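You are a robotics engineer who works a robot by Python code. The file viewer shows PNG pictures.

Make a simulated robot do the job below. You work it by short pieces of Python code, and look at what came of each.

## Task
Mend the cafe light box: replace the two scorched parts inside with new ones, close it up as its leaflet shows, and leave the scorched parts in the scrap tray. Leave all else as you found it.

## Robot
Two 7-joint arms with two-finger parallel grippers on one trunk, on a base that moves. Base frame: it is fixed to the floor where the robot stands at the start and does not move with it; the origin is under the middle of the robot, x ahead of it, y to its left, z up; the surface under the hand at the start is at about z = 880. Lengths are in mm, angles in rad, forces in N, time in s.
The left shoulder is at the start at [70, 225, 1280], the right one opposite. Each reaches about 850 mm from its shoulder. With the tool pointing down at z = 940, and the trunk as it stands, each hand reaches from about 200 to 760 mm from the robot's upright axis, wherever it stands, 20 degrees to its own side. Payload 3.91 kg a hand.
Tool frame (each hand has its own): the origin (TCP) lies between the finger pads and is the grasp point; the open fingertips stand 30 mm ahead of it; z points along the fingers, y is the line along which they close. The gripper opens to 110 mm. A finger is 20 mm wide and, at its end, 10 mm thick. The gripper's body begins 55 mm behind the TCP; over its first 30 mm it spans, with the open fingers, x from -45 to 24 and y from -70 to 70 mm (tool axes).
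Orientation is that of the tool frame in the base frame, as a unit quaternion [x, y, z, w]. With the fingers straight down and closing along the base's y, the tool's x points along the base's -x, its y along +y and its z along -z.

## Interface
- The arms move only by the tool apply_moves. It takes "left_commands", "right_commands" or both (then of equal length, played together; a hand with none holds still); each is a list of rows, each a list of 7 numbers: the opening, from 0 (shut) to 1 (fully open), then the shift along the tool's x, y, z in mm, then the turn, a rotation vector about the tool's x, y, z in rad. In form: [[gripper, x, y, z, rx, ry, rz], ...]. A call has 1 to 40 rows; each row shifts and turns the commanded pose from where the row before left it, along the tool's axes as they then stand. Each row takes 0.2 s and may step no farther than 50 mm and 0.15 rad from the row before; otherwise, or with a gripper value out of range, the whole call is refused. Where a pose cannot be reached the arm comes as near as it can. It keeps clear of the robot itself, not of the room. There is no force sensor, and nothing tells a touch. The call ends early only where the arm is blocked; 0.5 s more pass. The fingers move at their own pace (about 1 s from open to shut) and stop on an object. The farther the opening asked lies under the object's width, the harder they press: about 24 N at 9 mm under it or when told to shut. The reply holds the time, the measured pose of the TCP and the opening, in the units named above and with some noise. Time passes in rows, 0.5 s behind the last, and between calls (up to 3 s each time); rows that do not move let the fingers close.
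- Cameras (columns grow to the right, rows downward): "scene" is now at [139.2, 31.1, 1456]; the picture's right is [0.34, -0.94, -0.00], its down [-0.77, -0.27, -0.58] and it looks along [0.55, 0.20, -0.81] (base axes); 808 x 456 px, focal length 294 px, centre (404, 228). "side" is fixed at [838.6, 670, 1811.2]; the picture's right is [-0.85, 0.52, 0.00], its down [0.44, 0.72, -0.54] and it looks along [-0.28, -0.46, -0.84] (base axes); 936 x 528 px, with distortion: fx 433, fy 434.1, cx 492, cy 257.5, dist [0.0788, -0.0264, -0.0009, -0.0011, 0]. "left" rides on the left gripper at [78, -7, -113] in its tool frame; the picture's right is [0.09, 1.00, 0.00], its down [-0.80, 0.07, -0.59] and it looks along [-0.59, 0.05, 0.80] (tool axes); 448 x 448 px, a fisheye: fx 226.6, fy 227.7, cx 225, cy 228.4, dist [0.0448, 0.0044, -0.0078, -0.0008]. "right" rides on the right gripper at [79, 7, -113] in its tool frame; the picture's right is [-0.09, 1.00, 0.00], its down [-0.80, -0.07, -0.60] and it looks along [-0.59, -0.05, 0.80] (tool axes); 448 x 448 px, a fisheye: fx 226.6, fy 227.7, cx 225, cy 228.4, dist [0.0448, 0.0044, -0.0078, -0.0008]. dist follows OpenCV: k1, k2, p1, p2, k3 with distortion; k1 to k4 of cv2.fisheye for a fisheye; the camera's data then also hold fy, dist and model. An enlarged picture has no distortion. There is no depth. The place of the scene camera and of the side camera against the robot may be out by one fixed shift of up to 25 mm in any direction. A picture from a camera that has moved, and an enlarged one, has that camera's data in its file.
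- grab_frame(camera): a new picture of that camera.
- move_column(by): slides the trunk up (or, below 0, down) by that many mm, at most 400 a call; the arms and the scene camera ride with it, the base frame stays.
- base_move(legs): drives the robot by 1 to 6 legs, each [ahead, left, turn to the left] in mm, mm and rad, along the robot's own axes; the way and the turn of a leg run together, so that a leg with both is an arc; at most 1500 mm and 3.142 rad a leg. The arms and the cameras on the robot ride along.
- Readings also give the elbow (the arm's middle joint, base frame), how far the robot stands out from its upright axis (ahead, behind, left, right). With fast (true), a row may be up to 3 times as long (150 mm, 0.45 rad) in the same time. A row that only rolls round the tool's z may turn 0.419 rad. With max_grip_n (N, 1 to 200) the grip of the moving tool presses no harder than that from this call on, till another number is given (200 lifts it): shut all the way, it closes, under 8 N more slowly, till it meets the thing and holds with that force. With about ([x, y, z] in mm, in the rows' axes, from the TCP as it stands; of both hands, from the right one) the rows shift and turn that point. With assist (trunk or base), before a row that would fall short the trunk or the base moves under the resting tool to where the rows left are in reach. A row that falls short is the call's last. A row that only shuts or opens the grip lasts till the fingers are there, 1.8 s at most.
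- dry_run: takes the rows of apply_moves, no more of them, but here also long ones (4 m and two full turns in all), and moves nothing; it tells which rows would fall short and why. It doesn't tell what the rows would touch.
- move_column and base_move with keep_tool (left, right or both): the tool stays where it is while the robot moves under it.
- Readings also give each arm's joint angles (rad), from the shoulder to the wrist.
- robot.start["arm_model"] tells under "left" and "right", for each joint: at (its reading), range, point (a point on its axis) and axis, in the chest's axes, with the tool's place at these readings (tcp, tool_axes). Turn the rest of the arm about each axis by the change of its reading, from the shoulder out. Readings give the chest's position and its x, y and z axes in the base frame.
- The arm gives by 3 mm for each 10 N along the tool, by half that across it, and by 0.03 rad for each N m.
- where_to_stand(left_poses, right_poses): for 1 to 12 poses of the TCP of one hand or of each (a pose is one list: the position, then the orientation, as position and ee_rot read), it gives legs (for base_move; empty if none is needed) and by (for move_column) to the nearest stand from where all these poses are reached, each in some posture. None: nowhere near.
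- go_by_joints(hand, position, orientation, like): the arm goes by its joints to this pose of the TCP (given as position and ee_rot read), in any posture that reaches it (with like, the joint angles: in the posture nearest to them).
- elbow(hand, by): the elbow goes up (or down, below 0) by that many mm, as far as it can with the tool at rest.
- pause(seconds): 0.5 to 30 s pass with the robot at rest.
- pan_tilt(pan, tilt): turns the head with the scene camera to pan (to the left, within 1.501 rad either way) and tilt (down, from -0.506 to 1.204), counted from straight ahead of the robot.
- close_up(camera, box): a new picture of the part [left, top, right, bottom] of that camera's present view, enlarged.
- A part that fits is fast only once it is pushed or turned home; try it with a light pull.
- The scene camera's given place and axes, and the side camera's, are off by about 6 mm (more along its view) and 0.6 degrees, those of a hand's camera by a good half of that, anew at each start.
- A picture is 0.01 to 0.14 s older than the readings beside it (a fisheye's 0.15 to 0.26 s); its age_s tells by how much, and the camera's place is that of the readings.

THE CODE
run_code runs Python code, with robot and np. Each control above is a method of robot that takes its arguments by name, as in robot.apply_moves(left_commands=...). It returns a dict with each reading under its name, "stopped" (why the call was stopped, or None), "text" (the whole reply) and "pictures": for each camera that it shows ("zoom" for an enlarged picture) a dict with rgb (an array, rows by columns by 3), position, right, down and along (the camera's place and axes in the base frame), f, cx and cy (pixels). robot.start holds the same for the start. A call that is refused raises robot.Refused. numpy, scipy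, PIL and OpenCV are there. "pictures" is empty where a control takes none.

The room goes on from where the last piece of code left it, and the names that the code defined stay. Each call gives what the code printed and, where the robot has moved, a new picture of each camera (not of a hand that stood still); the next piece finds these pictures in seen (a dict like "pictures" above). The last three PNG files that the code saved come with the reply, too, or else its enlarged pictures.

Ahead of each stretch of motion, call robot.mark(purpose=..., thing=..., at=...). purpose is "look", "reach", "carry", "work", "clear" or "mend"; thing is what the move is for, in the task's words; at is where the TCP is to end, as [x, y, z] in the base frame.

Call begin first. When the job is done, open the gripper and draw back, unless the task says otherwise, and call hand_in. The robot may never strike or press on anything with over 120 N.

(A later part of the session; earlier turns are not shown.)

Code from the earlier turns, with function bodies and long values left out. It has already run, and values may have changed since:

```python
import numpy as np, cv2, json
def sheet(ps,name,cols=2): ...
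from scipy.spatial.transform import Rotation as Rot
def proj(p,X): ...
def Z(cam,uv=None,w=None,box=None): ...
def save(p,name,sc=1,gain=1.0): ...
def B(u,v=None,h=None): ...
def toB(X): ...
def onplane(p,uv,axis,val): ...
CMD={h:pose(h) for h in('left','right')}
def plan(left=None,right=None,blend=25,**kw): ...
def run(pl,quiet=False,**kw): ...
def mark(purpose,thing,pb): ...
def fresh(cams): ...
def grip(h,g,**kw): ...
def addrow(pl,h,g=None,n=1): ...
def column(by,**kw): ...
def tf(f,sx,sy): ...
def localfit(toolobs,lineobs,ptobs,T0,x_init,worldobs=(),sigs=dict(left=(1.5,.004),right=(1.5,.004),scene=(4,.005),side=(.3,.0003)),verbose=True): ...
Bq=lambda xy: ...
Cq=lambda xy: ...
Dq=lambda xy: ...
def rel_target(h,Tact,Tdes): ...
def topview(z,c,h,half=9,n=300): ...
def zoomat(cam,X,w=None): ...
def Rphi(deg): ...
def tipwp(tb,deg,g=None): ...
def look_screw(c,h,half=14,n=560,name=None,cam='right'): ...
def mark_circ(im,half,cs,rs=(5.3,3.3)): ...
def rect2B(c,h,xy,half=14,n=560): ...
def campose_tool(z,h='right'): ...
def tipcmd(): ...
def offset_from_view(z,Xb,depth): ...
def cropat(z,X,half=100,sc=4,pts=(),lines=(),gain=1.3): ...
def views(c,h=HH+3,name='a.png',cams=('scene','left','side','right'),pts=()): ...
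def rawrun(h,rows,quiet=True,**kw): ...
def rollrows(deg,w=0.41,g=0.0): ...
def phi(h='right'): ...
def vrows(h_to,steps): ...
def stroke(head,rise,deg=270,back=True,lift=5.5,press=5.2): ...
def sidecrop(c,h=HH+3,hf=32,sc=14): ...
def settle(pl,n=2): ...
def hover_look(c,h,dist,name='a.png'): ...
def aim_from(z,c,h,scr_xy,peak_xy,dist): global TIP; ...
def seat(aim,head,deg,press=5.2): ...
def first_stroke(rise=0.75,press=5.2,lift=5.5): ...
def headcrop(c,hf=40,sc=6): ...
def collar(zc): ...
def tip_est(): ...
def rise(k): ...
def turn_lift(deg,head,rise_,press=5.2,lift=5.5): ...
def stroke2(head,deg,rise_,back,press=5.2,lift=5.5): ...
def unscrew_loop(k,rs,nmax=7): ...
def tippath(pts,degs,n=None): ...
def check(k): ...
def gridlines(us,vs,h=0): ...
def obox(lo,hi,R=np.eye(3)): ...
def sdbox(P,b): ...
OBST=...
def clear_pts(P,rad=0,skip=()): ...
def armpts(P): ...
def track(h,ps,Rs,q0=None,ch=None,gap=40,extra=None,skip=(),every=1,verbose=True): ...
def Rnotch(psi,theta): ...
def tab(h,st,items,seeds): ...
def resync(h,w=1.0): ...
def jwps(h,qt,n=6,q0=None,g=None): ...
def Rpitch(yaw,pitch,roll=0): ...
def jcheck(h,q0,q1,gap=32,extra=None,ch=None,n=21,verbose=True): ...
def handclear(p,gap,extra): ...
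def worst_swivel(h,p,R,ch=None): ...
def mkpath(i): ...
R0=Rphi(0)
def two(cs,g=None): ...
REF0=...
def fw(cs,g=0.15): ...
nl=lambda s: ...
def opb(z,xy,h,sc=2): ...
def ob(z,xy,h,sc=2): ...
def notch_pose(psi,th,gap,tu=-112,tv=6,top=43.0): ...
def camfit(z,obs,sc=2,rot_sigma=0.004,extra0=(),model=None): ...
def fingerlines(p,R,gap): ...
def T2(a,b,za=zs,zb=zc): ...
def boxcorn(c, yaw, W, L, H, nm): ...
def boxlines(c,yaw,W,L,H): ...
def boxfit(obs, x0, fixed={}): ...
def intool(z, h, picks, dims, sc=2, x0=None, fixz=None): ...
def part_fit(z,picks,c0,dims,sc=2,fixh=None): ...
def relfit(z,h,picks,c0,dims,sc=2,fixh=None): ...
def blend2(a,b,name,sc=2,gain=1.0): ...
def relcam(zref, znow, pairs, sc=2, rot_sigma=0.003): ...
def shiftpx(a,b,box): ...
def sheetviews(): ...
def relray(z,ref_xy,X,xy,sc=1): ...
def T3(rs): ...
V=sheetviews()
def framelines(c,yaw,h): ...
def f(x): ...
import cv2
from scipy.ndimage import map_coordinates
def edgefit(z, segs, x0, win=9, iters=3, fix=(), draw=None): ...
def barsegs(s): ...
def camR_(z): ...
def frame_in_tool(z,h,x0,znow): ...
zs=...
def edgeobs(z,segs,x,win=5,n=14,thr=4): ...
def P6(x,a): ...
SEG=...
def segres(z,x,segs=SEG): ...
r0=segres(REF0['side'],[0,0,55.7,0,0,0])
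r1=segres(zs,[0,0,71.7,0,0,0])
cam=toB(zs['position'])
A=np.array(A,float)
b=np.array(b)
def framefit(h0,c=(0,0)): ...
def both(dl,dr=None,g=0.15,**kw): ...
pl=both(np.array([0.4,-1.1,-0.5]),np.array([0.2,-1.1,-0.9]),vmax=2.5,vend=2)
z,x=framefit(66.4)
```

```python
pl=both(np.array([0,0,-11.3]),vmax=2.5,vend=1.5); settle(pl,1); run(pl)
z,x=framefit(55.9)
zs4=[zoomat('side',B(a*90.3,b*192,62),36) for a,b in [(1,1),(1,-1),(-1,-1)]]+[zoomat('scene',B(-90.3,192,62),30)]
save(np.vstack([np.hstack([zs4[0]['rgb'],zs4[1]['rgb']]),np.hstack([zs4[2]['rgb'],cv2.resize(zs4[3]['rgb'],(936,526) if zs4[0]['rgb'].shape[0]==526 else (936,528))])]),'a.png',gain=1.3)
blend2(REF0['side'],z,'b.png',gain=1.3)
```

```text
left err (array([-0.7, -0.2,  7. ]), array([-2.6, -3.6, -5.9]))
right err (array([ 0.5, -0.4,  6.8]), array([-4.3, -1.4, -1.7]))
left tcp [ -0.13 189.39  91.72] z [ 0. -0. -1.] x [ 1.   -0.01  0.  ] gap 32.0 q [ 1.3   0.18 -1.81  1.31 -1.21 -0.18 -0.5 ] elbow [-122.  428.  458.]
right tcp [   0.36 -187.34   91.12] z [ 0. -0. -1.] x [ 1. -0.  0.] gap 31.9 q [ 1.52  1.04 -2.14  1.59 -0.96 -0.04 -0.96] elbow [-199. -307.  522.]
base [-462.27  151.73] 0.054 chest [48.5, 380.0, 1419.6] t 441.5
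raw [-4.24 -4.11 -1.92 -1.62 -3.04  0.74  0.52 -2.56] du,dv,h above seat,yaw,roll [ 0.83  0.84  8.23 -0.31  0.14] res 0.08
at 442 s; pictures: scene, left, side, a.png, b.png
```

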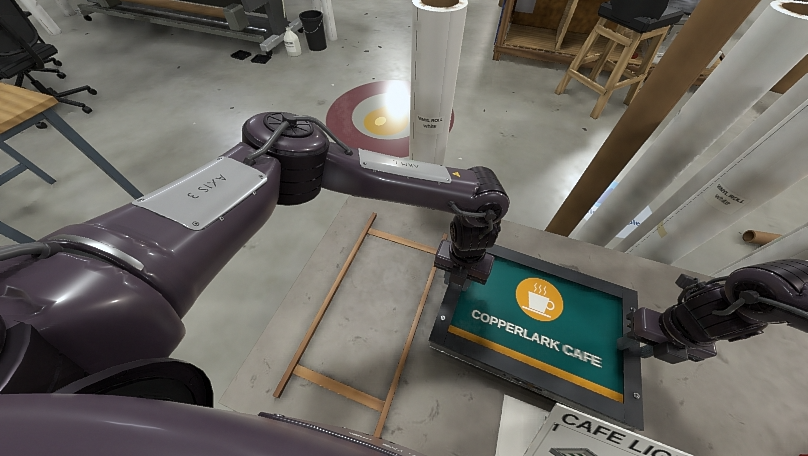

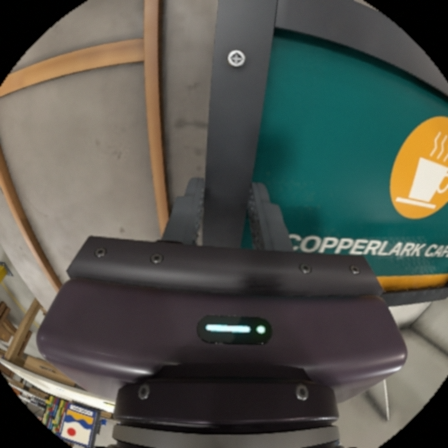

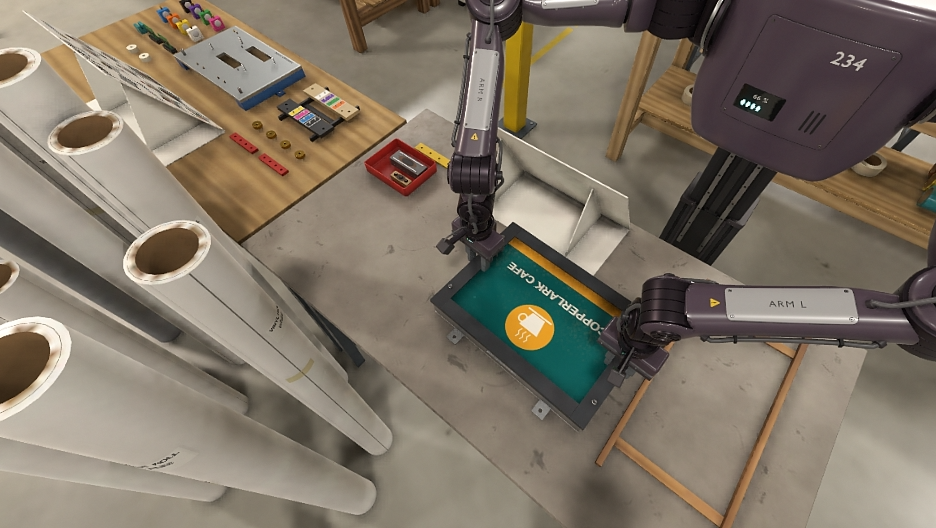

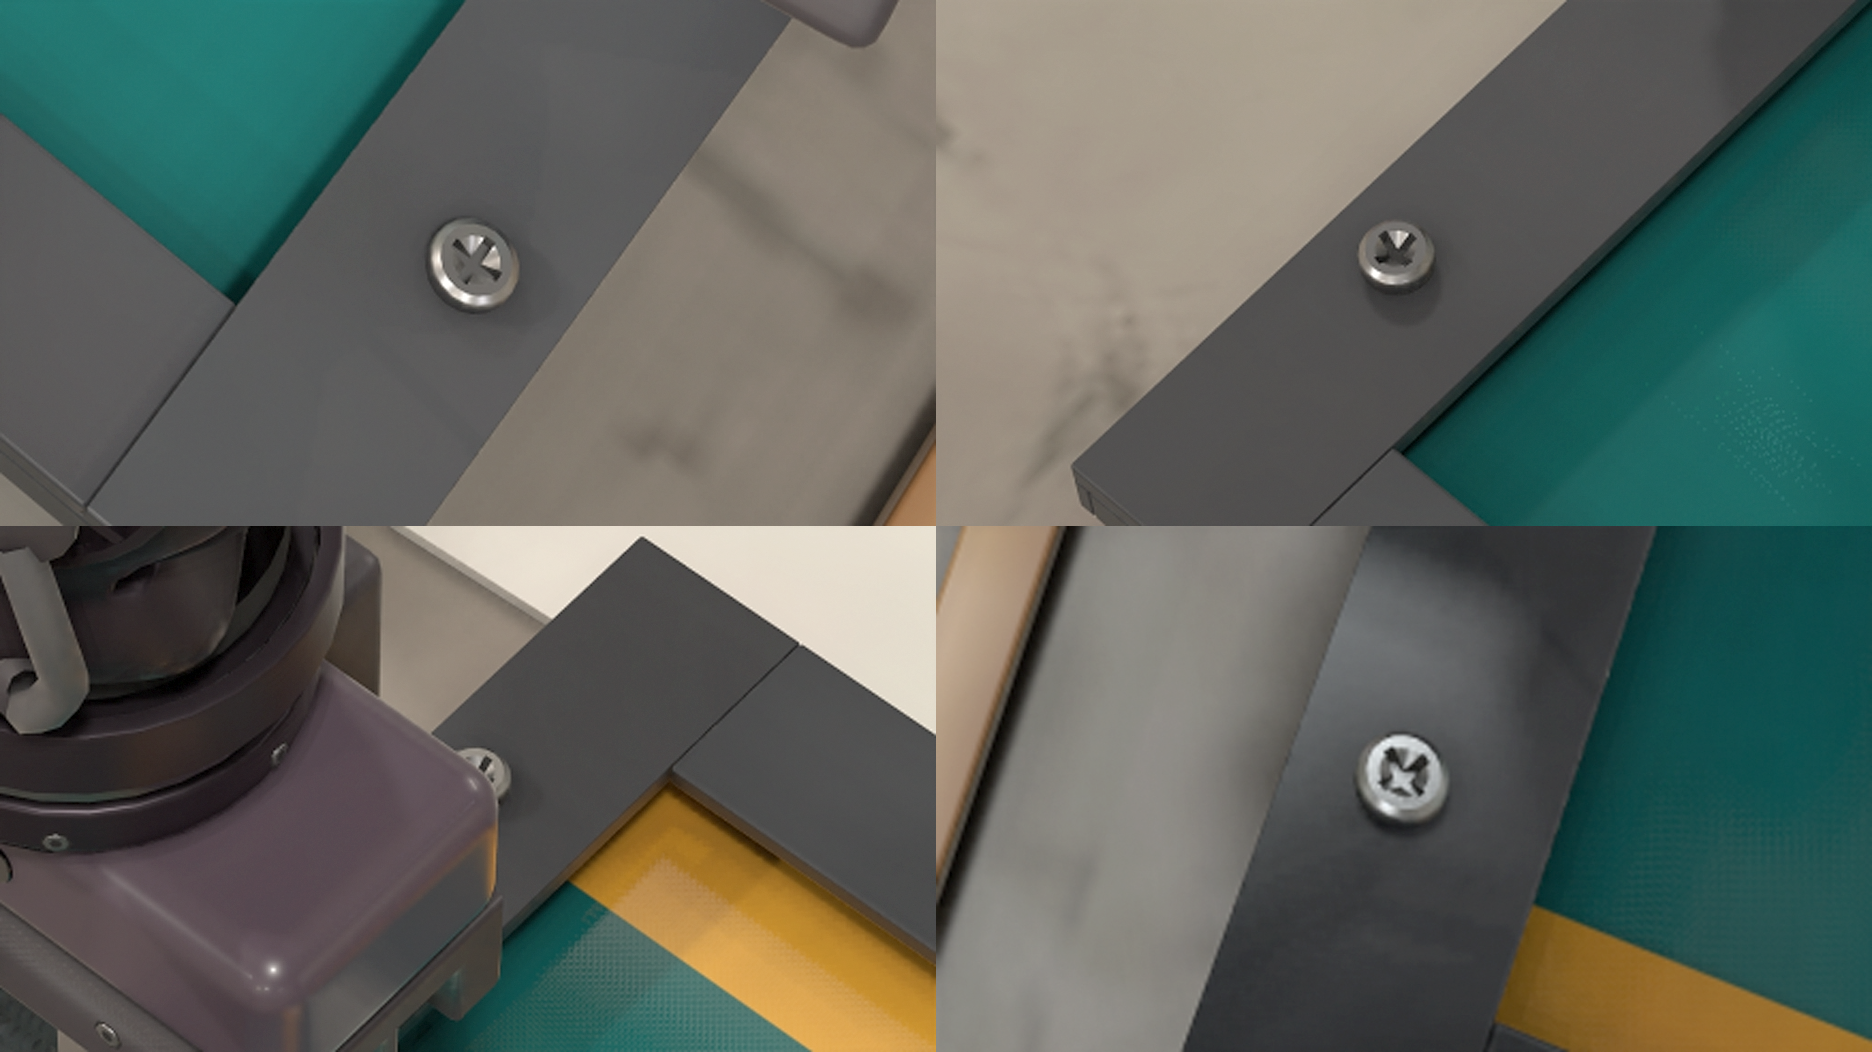

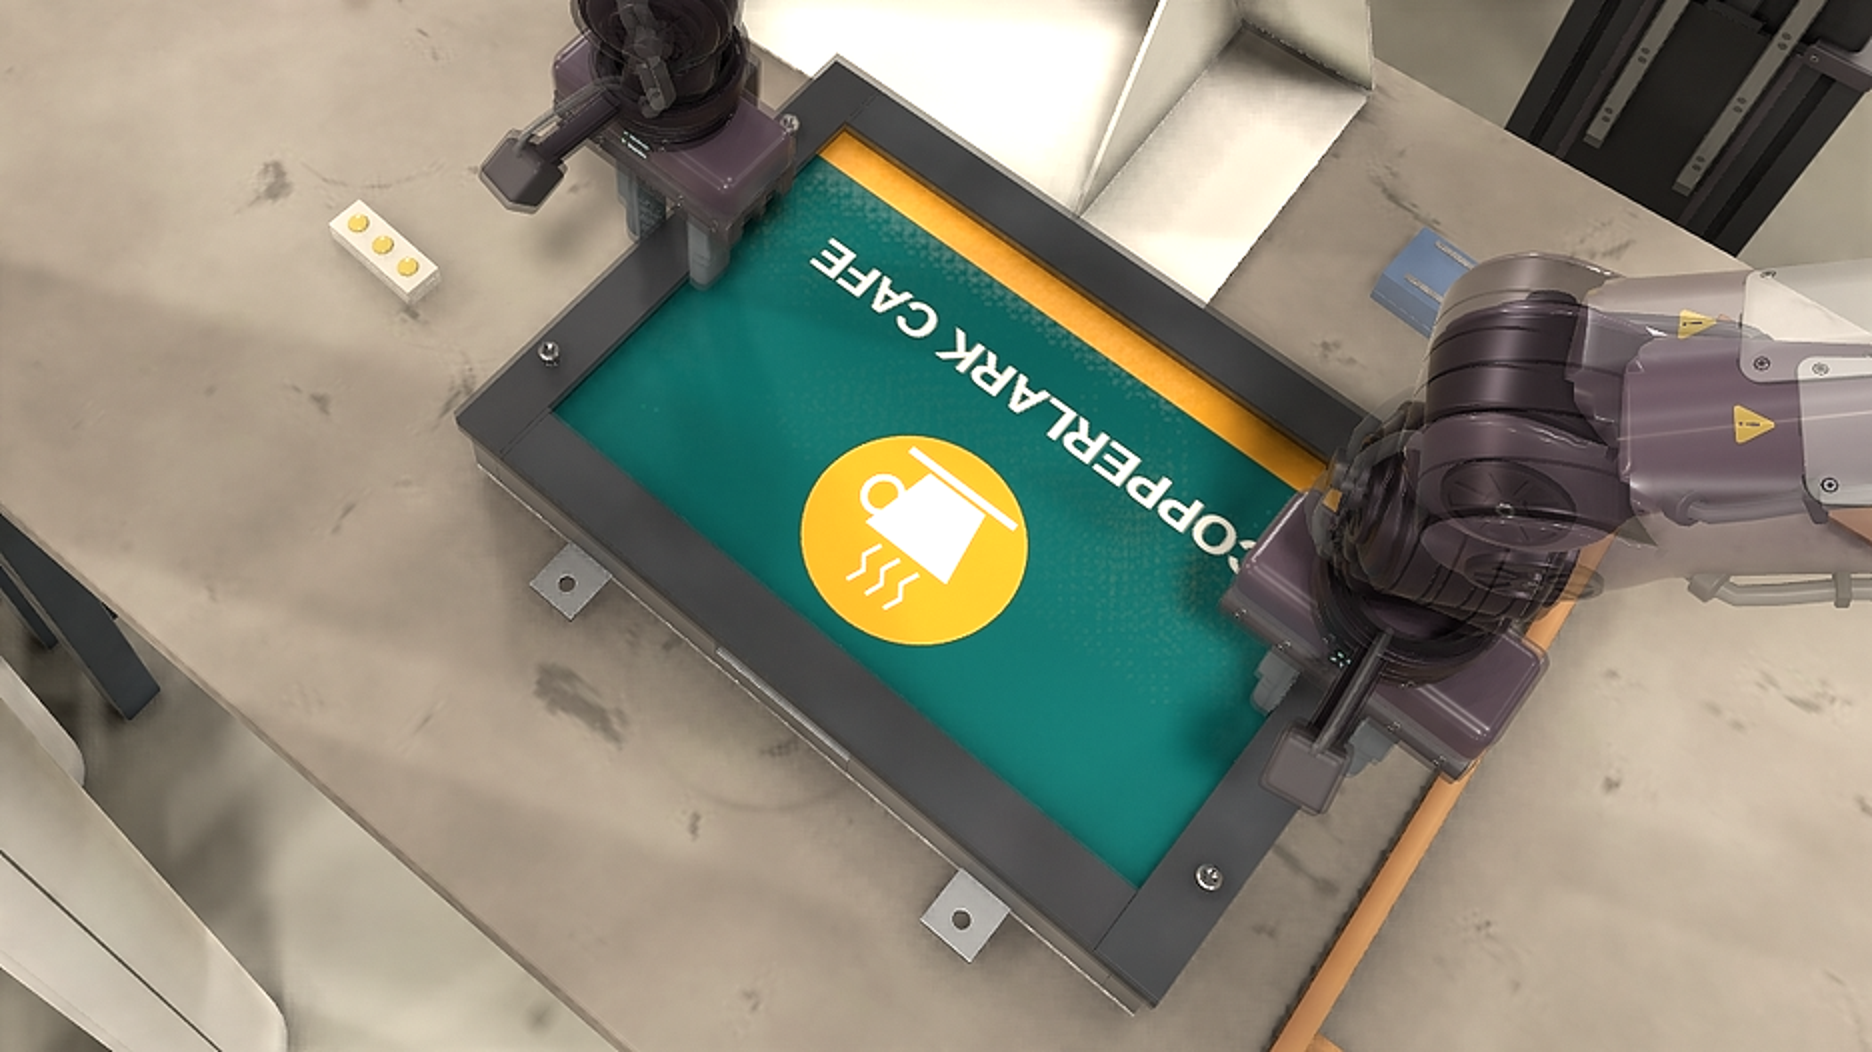

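```python
mark('mend','frame',(0,188.2,84))
pl=both(np.array([0,0,7.0]),vmax=3.5,vend=2); settle(pl,1); run(pl)
z,x=framefit(64.0)
print('housing outer FL',onplane(V['sFL'],(498,471),2,52.5),'FR',onplane(V['sFR'],(1244-936,294),2,52.5),'NL',onplane(V['sNL'],(641,775-526),2,52.5))
zA=zoomat('side',B(143,-200,56),24); zB=zoomat('side',B(143,200,56),24); zC=zoomat('scene',B(-143,200,56),24); zD=zoomat('scene',B(-143,-200,56),24)
sheet([zA,zB],'a.png'); save(np.hstack([zC['rgb'],zD['rgb']]),'b.png',gain=2.0)
save(np.hstack([zA['rgb'],zB['rgb']]),'a.png',gain=2.0)
```

```text
left err (array([-0.3, -0.6,  0. ]), array([-4. ,  0.6, -2. ]))
right err (array([ 1.7, -0.6,  1.3]), array([-1.7,  2.3,  0.3]))
left tcp [  0.25 188.96  91.72] z [-0. -0. -1.] x [ 1. -0. -0.] gap 32.0 q [ 1.3   0.19 -1.81  1.32 -1.22 -0.19 -0.49] elbow [-121.  431.  456.]
right tcp [   1.57 -187.51   92.62] z [-0. -0. -1.] x [ 1.  0. -0.] gap 31.9 q [ 1.52  1.04 -2.14  1.61 -0.96 -0.05 -0.96] elbow [-200. -313.  521.]
base [-462.27  151.73] 0.054 chest [53.5, 379.4, 1418.8] t 442.2
raw [1.28 1.04 1.01 1.24 0.64 0.59 0.63 0.74] du,dv,h above seat,yaw,roll [ 1.2   0.69  8.42 -0.21  0.39] res 0.14
housing outer FL [140.06 200.51  52.5 ] FR [ 140.27 -199.71   52.5 ] NL [-139.71  200.35   52.5 ]
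at 442 s; pictures: scene, side, b.png, a.png
```

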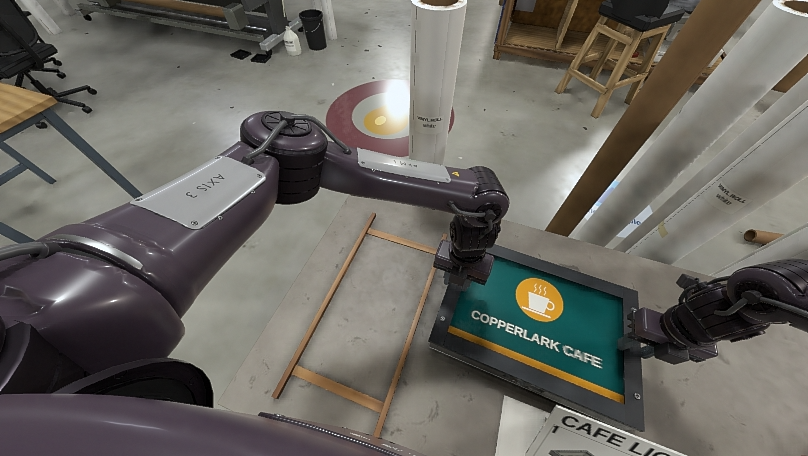

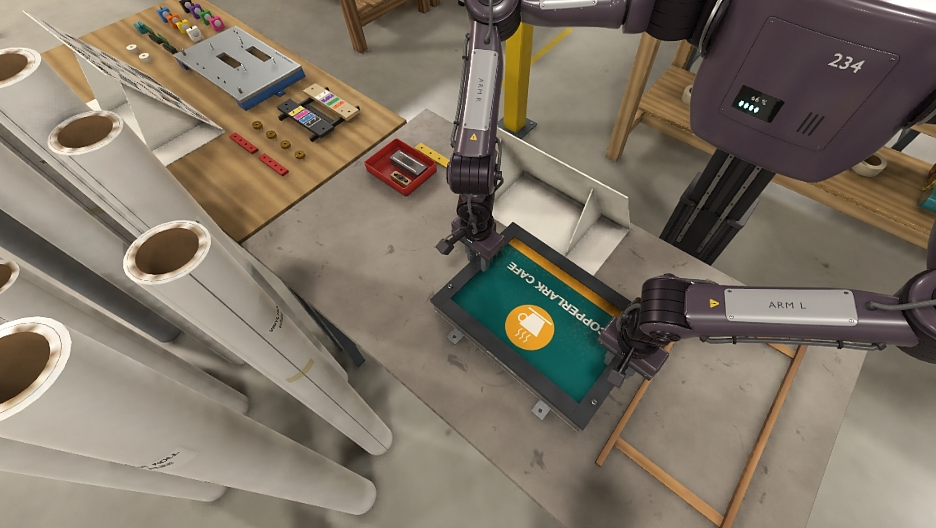

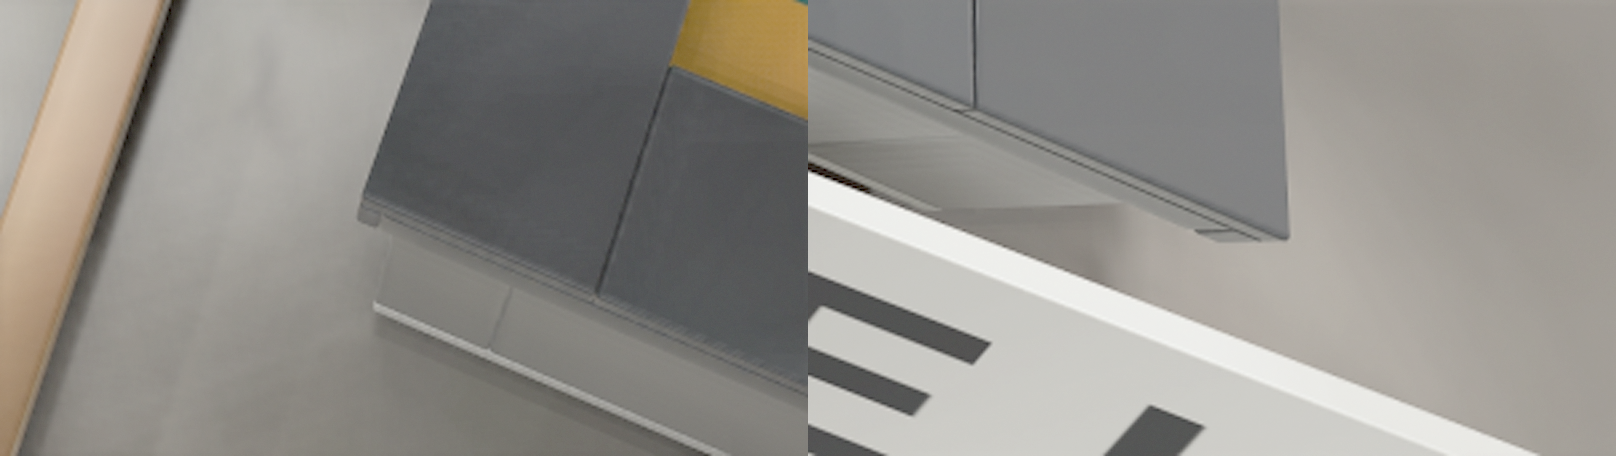

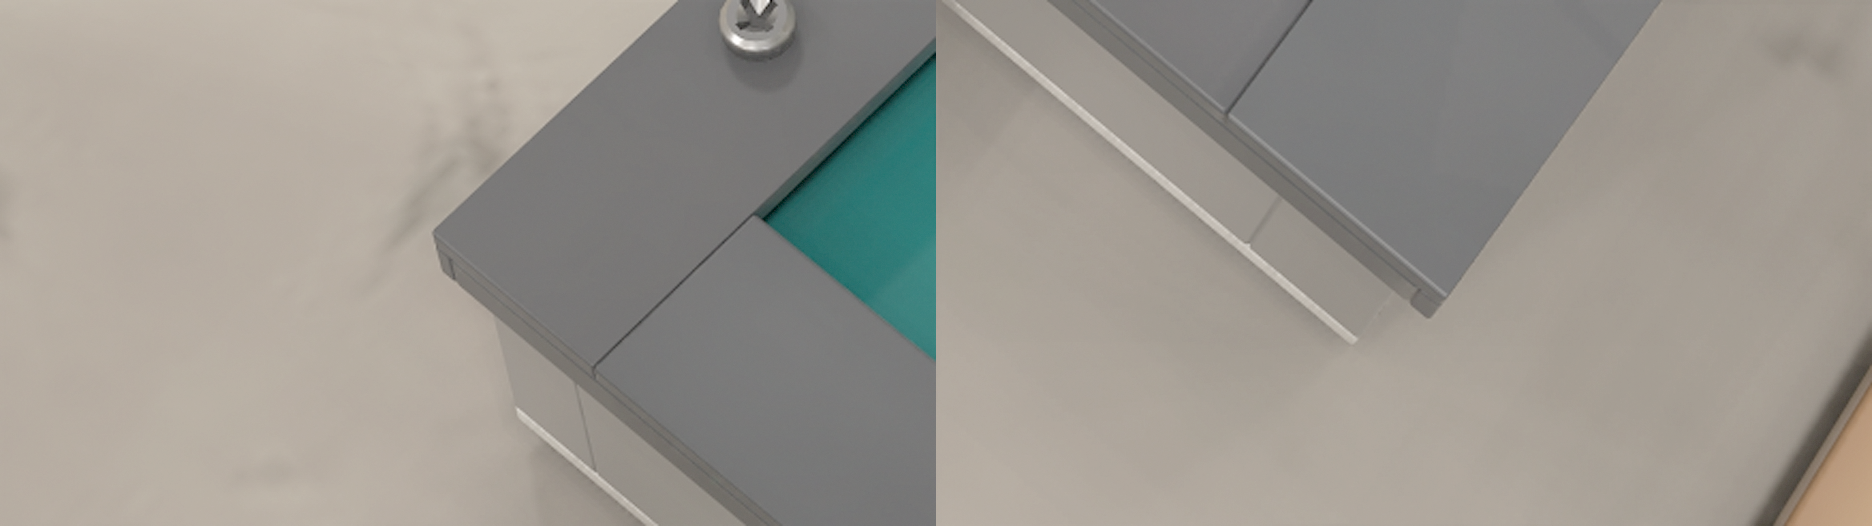

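```python
pl=plan(left=[(B(*(toB(CMD['left'][0])+[0,0,1.3])),R0,0.15),(B(*(toB(CMD['left'][0])+[-0.8,-1.2,1.3])),R0,0.15)],right=[(B(*(toB(CMD['right'][0])+[0,0,1.3])),R0,0.15),(B(*(toB(CMD['right'][0])+[-1.2,-1.2,1.3])),R0,0.15)],vmax=1.2,vend=1.2,blend=1); settle(pl,2); run(pl)
z,x=framefit(63.5)
```

```text
left err (array([ 0.5, -0.7,  0.2]), array([ 0.3,  2. , -5.9]))
right err (array([-0.8,  0.3, -1.2]), array([ 0.3,  2. , -1.7]))
left tcp [  0.28 187.69  93.22] z [-0.  0. -1.] x [ 1.   -0.01 -0.  ] gap 32.0 q [ 1.3   0.19 -1.81  1.33 -1.23 -0.19 -0.48] elbow [-118.  434.  458.]
right tcp [  -2.09 -187.83   91.42] z [-0.  0. -1.] x [ 1. -0. -0.] gap 31.9 q [ 1.53  1.06 -2.14  1.62 -0.96 -0.05 -0.96] elbow [-203. -313.  522.]
base [-462.18  151.7 ] 0.054 chest [53.7, 379.9, 1420.0] t 443.3
raw [-1.61 -1.86 -1.12 -0.91 -1.29 -1.01 -0.97 -1.11] du,dv,h above seat,yaw,roll [-0.31 -0.58 10.07 -0.76  1.69] res 0.12
at 443 s; pictures: scene, side, 1208_zoom.png
```

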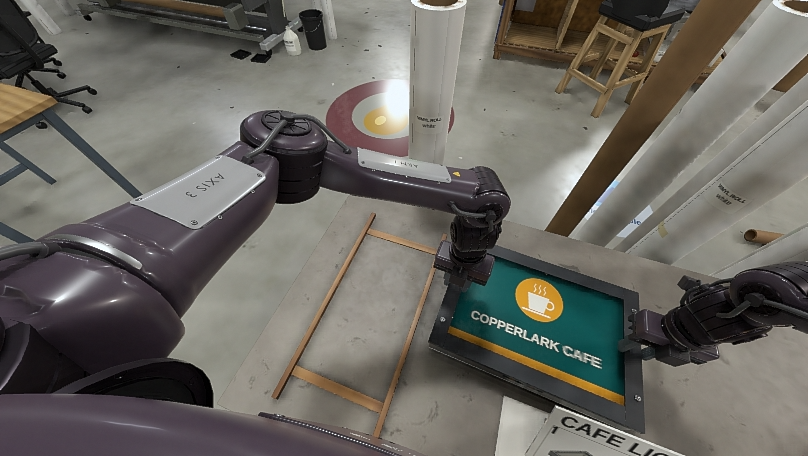

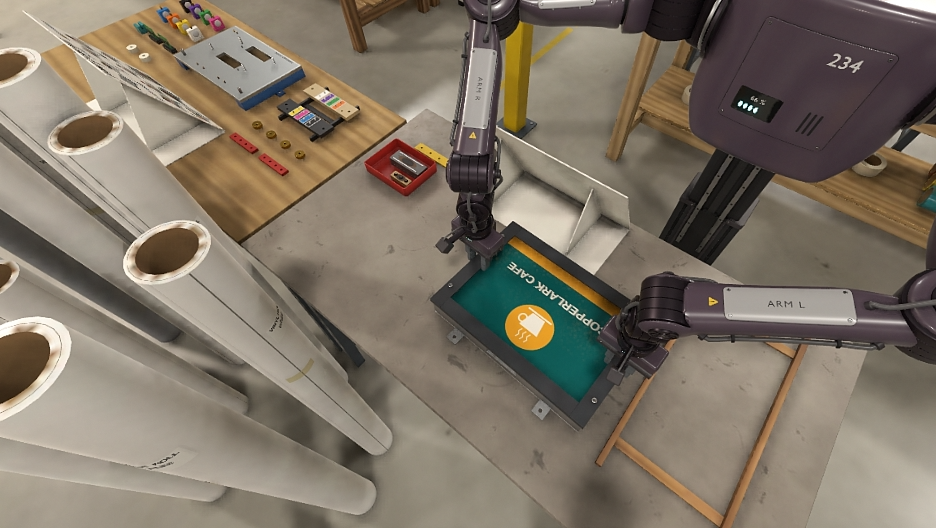

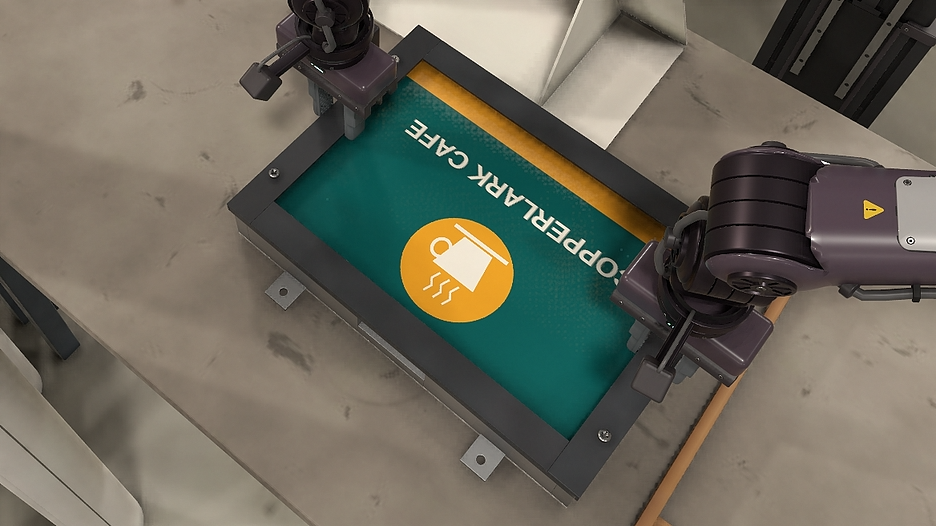

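```python
pl=plan(left=[(B(*(toB(CMD['left'][0])+[0.3,0.1,-0.3])),R0,0.15),(B(*(toB(CMD['left'][0])+[0.3,0.1,-3.6])),R0,0.15)],right=[(B(*(toB(CMD['right'][0])+[0.7,0.1,0])),R0,0.15),(B(*(toB(CMD['right'][0])+[0.7,0.1,-2.6])),R0,0.15)],vmax=1.2,vend=1.2,blend=1); settle(pl,1); run(pl)
z,x=framefit(62)
```

```text
left err (array([ 0.6, -0.9,  0.2]), array([-1.4,  4.3, -5.9]))
right err (array([-0.4, -0.2, -0.5]), array([-3.7,  2.6,  0.3]))
left tcp [  0.66 187.57  89.62] z [-0. -0. -1.] x [ 1.   -0.01 -0.  ] gap 32.0 q [ 1.3   0.19 -1.81  1.32 -1.22 -0.19 -0.5 ] elbow [-119.  431.  454.]
right tcp [  -1.05 -188.16   89.52] z [-0. -0. -1.] x [ 1.  0. -0.] gap 32.0 q [ 1.52  1.05 -2.14  1.61 -0.96 -0.05 -0.96] elbow [-200. -311.  519.]
base [-462.18  151.7 ] 0.054 chest [53.7, 380.0, 1420.0] t 444.8
raw [ 0.07  0.06  0.16  0.61 -0.43 -0.54 -0.49 -0.21] du,dv,h above seat,yaw,roll [ 0.66 -0.09  7.21 -0.83  1.25] res 0.13
at 445 s; pictures: scene, left, side, 1211_zoom.png
```

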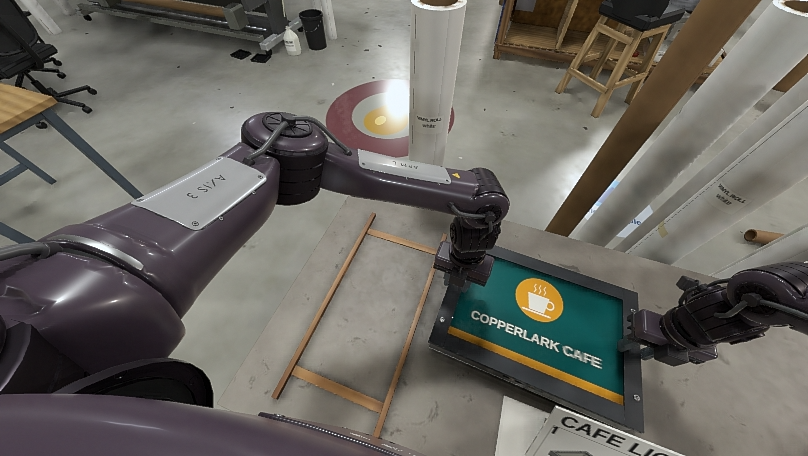

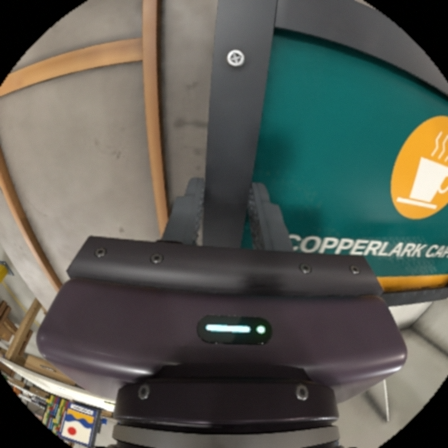

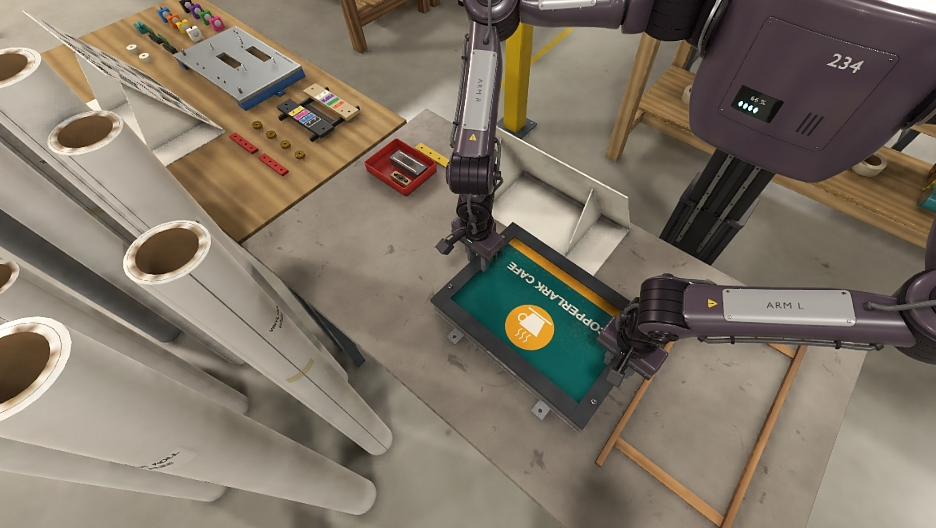

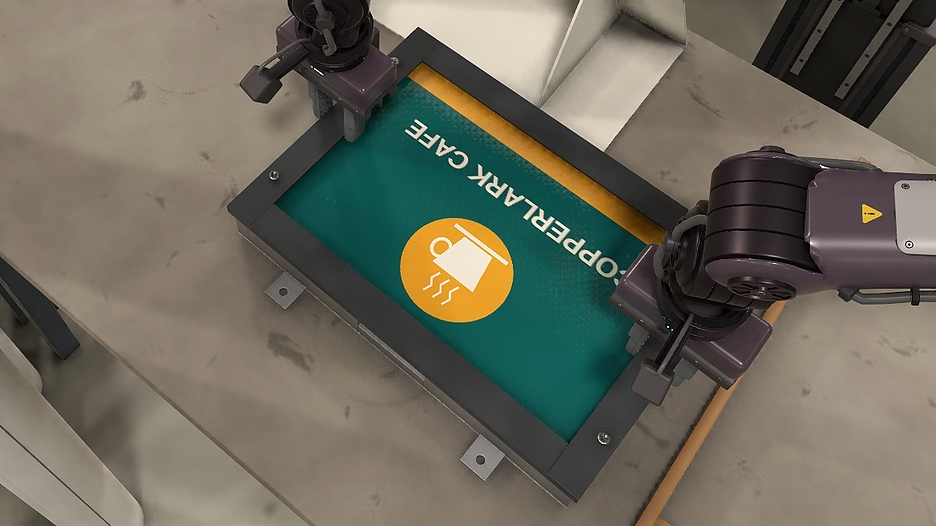

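```python
mark('carry','frame',(0,188.2,84))
pl=both(np.array([0,0,-6.3]),vmax=2,vend=1.5); settle(pl,1); run(pl)
z,x=framefit(55.9)
zs4=[zoomat('side',B(a*90.3,b*192,62),36) for a,b in [(1,1),(1,-1),(-1,-1)]]+[zoomat('scene',B(-90.3,192,62),30)]
save(np.vstack([np.hstack([zs4[0]['rgb'],zs4[1]['rgb']]),np.hstack([zs4[2]['rgb'],cv2.resize(zs4[3]['rgb'],(936,zs4[0]['rgb'].shape[0]))])]),'a.png',gain=1.3)
blend2(REF0['side'],z,'b.png',gain=1.3)
```

```text
left err (array([ 0.5, -0.8, -0.1]), array([-1.7,  2.3, -5.9]))
right err (array([ 0.3, -0.2,  0. ]), array([-5.9,  0.9,  0.3]))
left tcp [  0.59 187.7   83.02] z [-0. -0. -1.] x [ 1.   -0.01 -0.  ] gap 32.0 q [ 1.29  0.18 -1.82  1.31 -1.2  -0.19 -0.51] elbow [-118.  431.  452.]
right tcp [  -0.32 -188.17   83.72] z [-0.   -0.01 -1.  ] x [ 1.  0. -0.] gap 31.9 q [ 1.5   1.04 -2.14  1.59 -0.94 -0.06 -0.96] elbow [-199. -309.  516.]
base [-462.18  151.7 ] 0.054 chest [53.7, 378.6, 1419.0] t 446.0
raw [-0.3   0.11 -0.09  0.4  -0.87 -0.78 -0.69 -0.65] du,dv,h above seat,yaw,roll [ 0.29 -0.41  0.7  -0.63  0.31] res 0.1
at 446 s; pictures: scene, right, left, side, a.png, b.png
```

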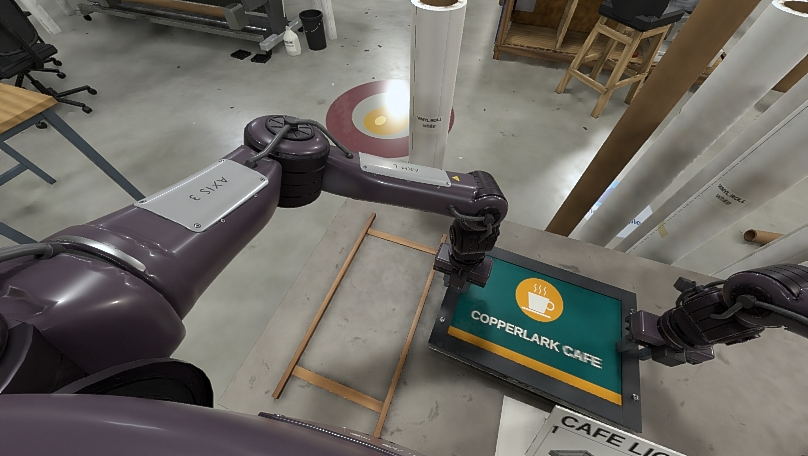

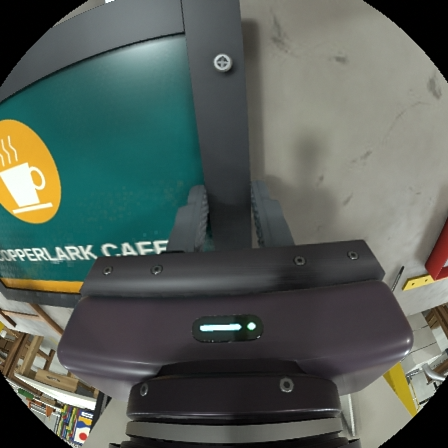

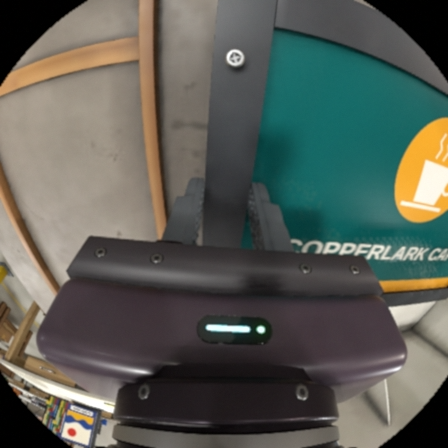

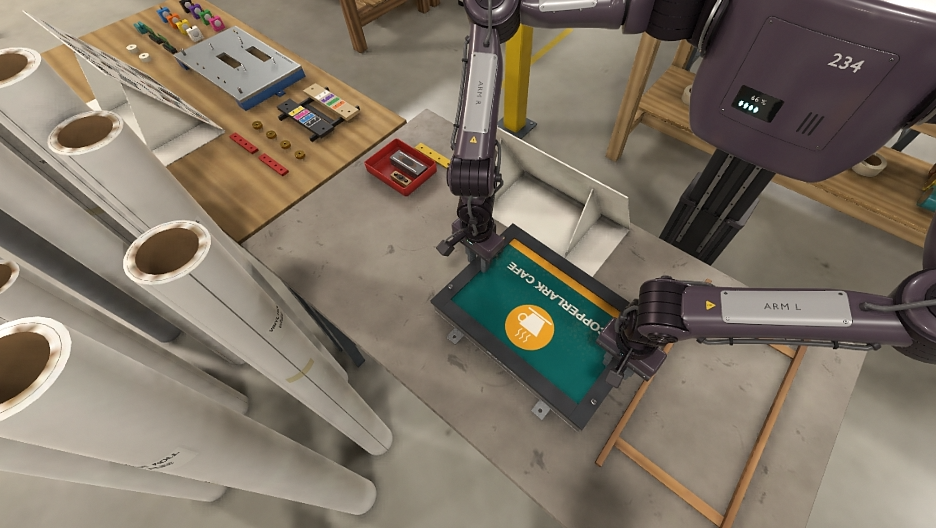

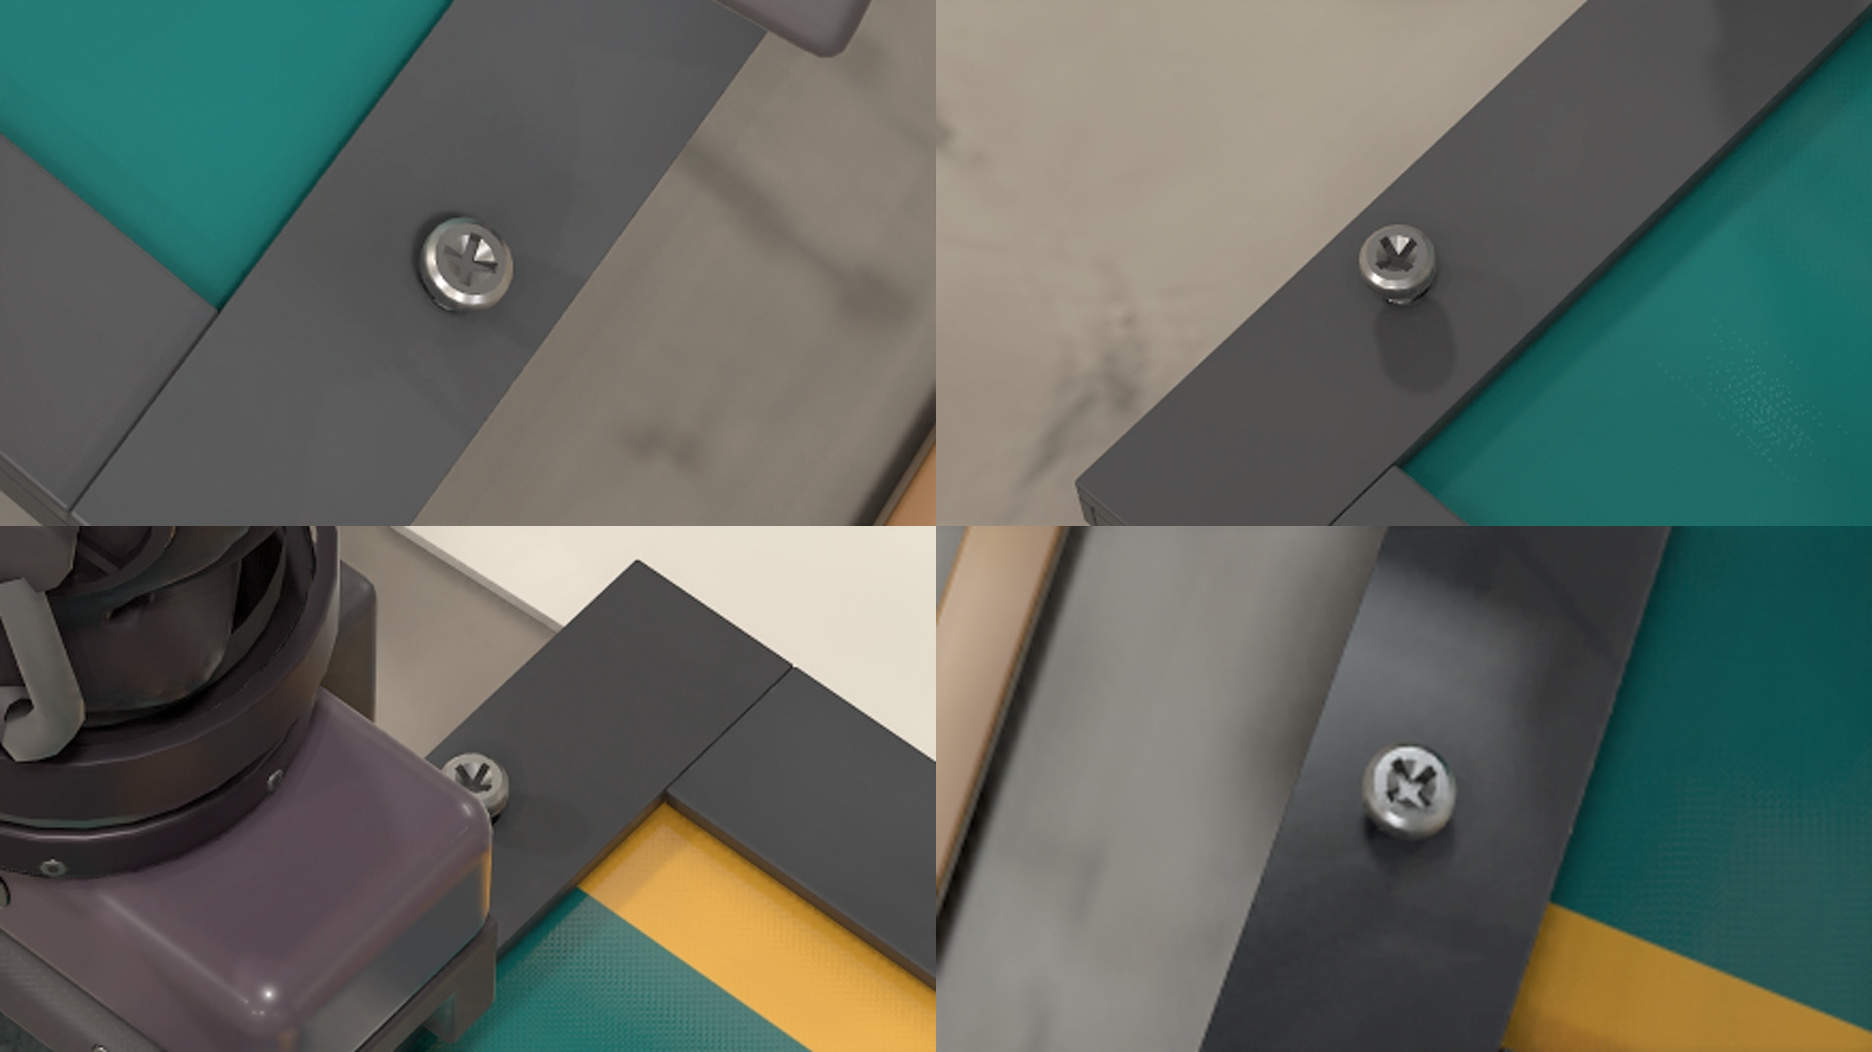

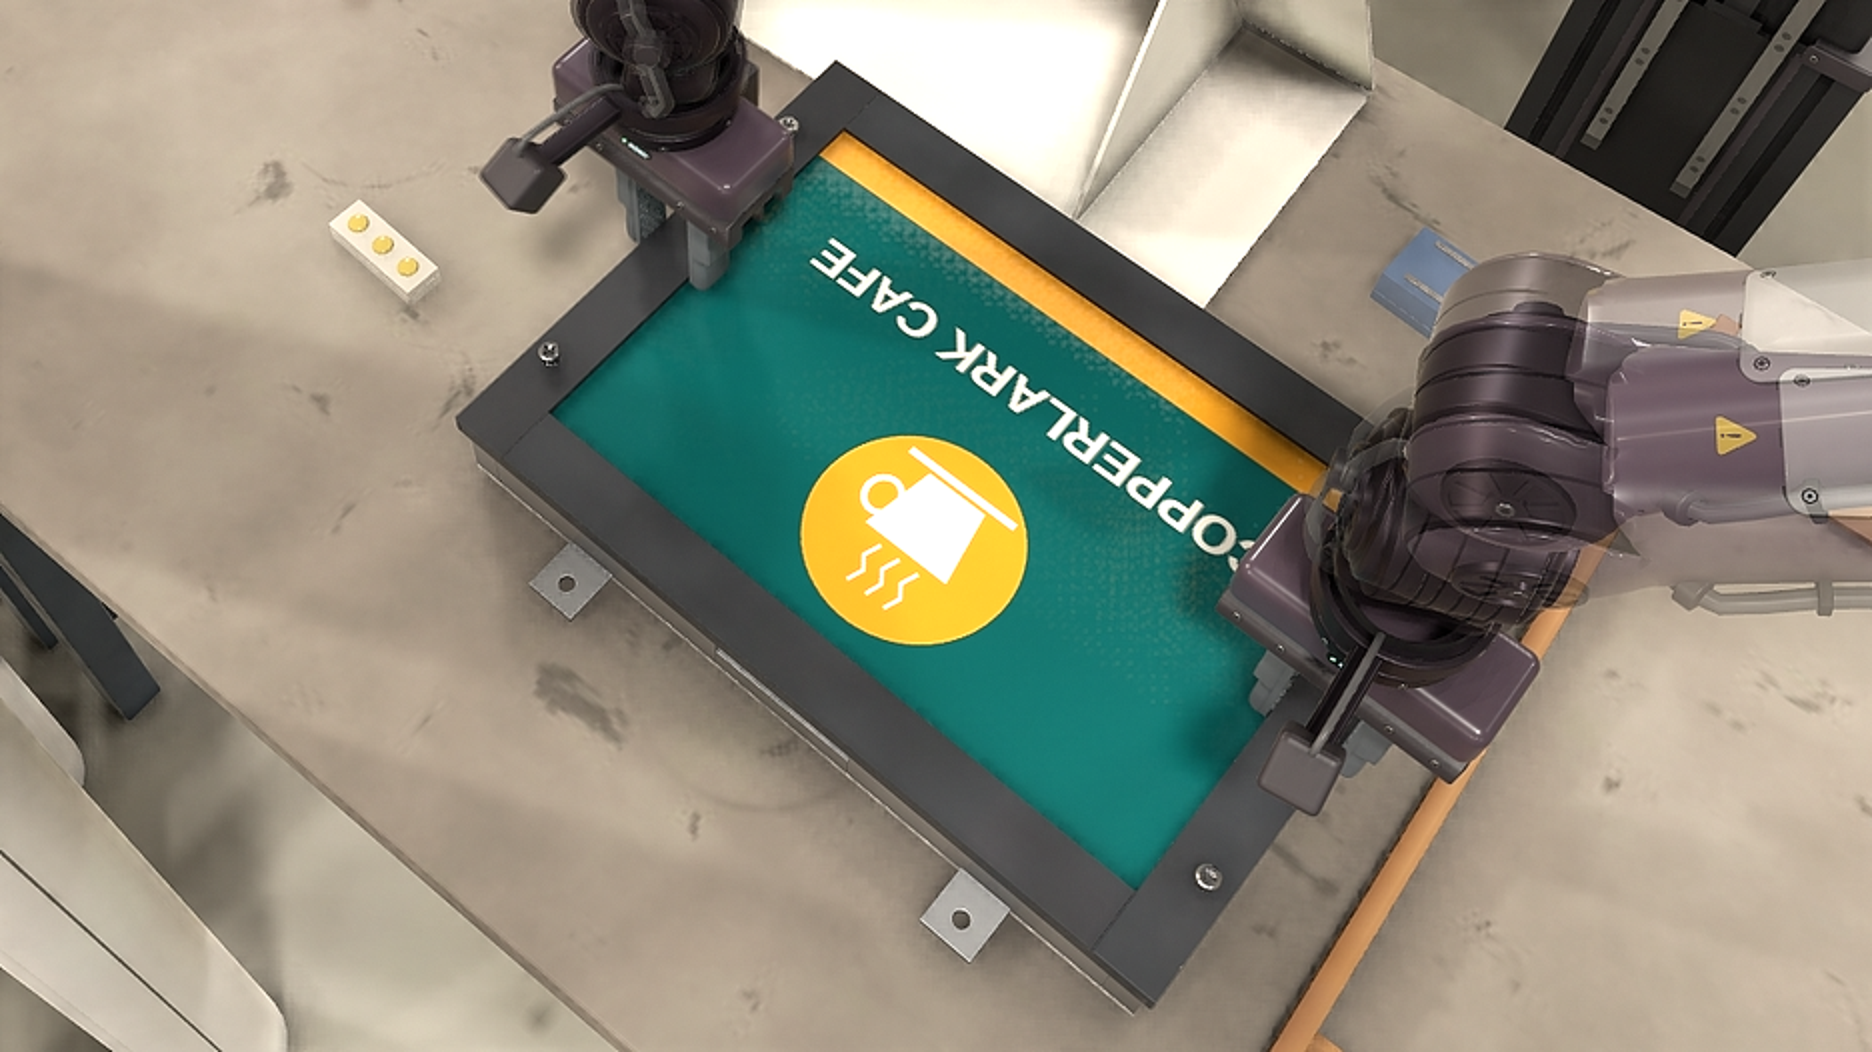

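```python
import inspect
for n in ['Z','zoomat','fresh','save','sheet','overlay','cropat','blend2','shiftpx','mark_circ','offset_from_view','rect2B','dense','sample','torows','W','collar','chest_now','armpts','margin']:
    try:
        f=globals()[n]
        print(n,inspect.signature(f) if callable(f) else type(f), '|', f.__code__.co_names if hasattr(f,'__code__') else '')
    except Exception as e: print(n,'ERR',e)
OBST.pop('frame',None); OBST.pop('blue',None)
OBST['box']=(np.array([0,0,28.]),np.eye(3),np.array([145,205,28.]))
fx,raw=fresh(('scene','side'))
save(fx['scene'],'a.png',2); save(fx['side'],'b.png',2)
```

```text
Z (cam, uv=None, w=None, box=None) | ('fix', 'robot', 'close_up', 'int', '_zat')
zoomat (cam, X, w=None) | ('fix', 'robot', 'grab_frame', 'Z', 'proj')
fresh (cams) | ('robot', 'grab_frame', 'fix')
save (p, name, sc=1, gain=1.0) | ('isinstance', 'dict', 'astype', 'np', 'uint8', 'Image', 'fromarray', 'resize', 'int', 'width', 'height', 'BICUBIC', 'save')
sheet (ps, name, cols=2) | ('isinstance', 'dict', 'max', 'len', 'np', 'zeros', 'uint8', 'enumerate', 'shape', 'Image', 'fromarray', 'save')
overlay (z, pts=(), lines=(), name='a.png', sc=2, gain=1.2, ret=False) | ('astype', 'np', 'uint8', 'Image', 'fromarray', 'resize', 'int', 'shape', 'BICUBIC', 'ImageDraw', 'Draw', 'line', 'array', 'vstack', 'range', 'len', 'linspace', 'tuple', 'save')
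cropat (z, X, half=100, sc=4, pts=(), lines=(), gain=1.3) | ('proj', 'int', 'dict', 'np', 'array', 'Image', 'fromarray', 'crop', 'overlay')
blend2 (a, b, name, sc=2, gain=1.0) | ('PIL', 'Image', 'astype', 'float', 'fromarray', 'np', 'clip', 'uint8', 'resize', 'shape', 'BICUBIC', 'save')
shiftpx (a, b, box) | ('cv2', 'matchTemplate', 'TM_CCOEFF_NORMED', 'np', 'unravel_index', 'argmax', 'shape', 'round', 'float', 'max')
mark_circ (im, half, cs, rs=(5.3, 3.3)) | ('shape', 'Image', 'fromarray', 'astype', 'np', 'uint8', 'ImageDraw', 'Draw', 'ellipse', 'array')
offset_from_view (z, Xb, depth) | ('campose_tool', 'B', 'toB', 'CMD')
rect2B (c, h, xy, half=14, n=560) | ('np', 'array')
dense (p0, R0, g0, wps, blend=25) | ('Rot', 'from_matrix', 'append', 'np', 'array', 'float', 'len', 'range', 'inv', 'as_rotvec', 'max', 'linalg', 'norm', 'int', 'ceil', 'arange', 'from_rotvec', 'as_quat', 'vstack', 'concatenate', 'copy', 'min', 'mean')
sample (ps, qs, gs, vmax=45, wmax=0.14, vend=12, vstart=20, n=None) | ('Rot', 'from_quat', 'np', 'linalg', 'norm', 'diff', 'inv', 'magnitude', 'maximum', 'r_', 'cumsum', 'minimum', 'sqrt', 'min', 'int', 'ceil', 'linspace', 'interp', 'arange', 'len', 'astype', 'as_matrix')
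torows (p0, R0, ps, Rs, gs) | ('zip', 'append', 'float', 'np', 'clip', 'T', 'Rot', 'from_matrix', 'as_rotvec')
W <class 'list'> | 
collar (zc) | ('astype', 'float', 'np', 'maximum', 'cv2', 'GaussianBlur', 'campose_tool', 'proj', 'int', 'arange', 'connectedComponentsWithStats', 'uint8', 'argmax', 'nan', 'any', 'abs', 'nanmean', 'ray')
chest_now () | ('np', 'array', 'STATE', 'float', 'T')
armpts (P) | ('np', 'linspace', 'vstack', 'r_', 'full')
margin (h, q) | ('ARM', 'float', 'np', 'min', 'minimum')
at 446 s; pictures: a.png, b.png
```

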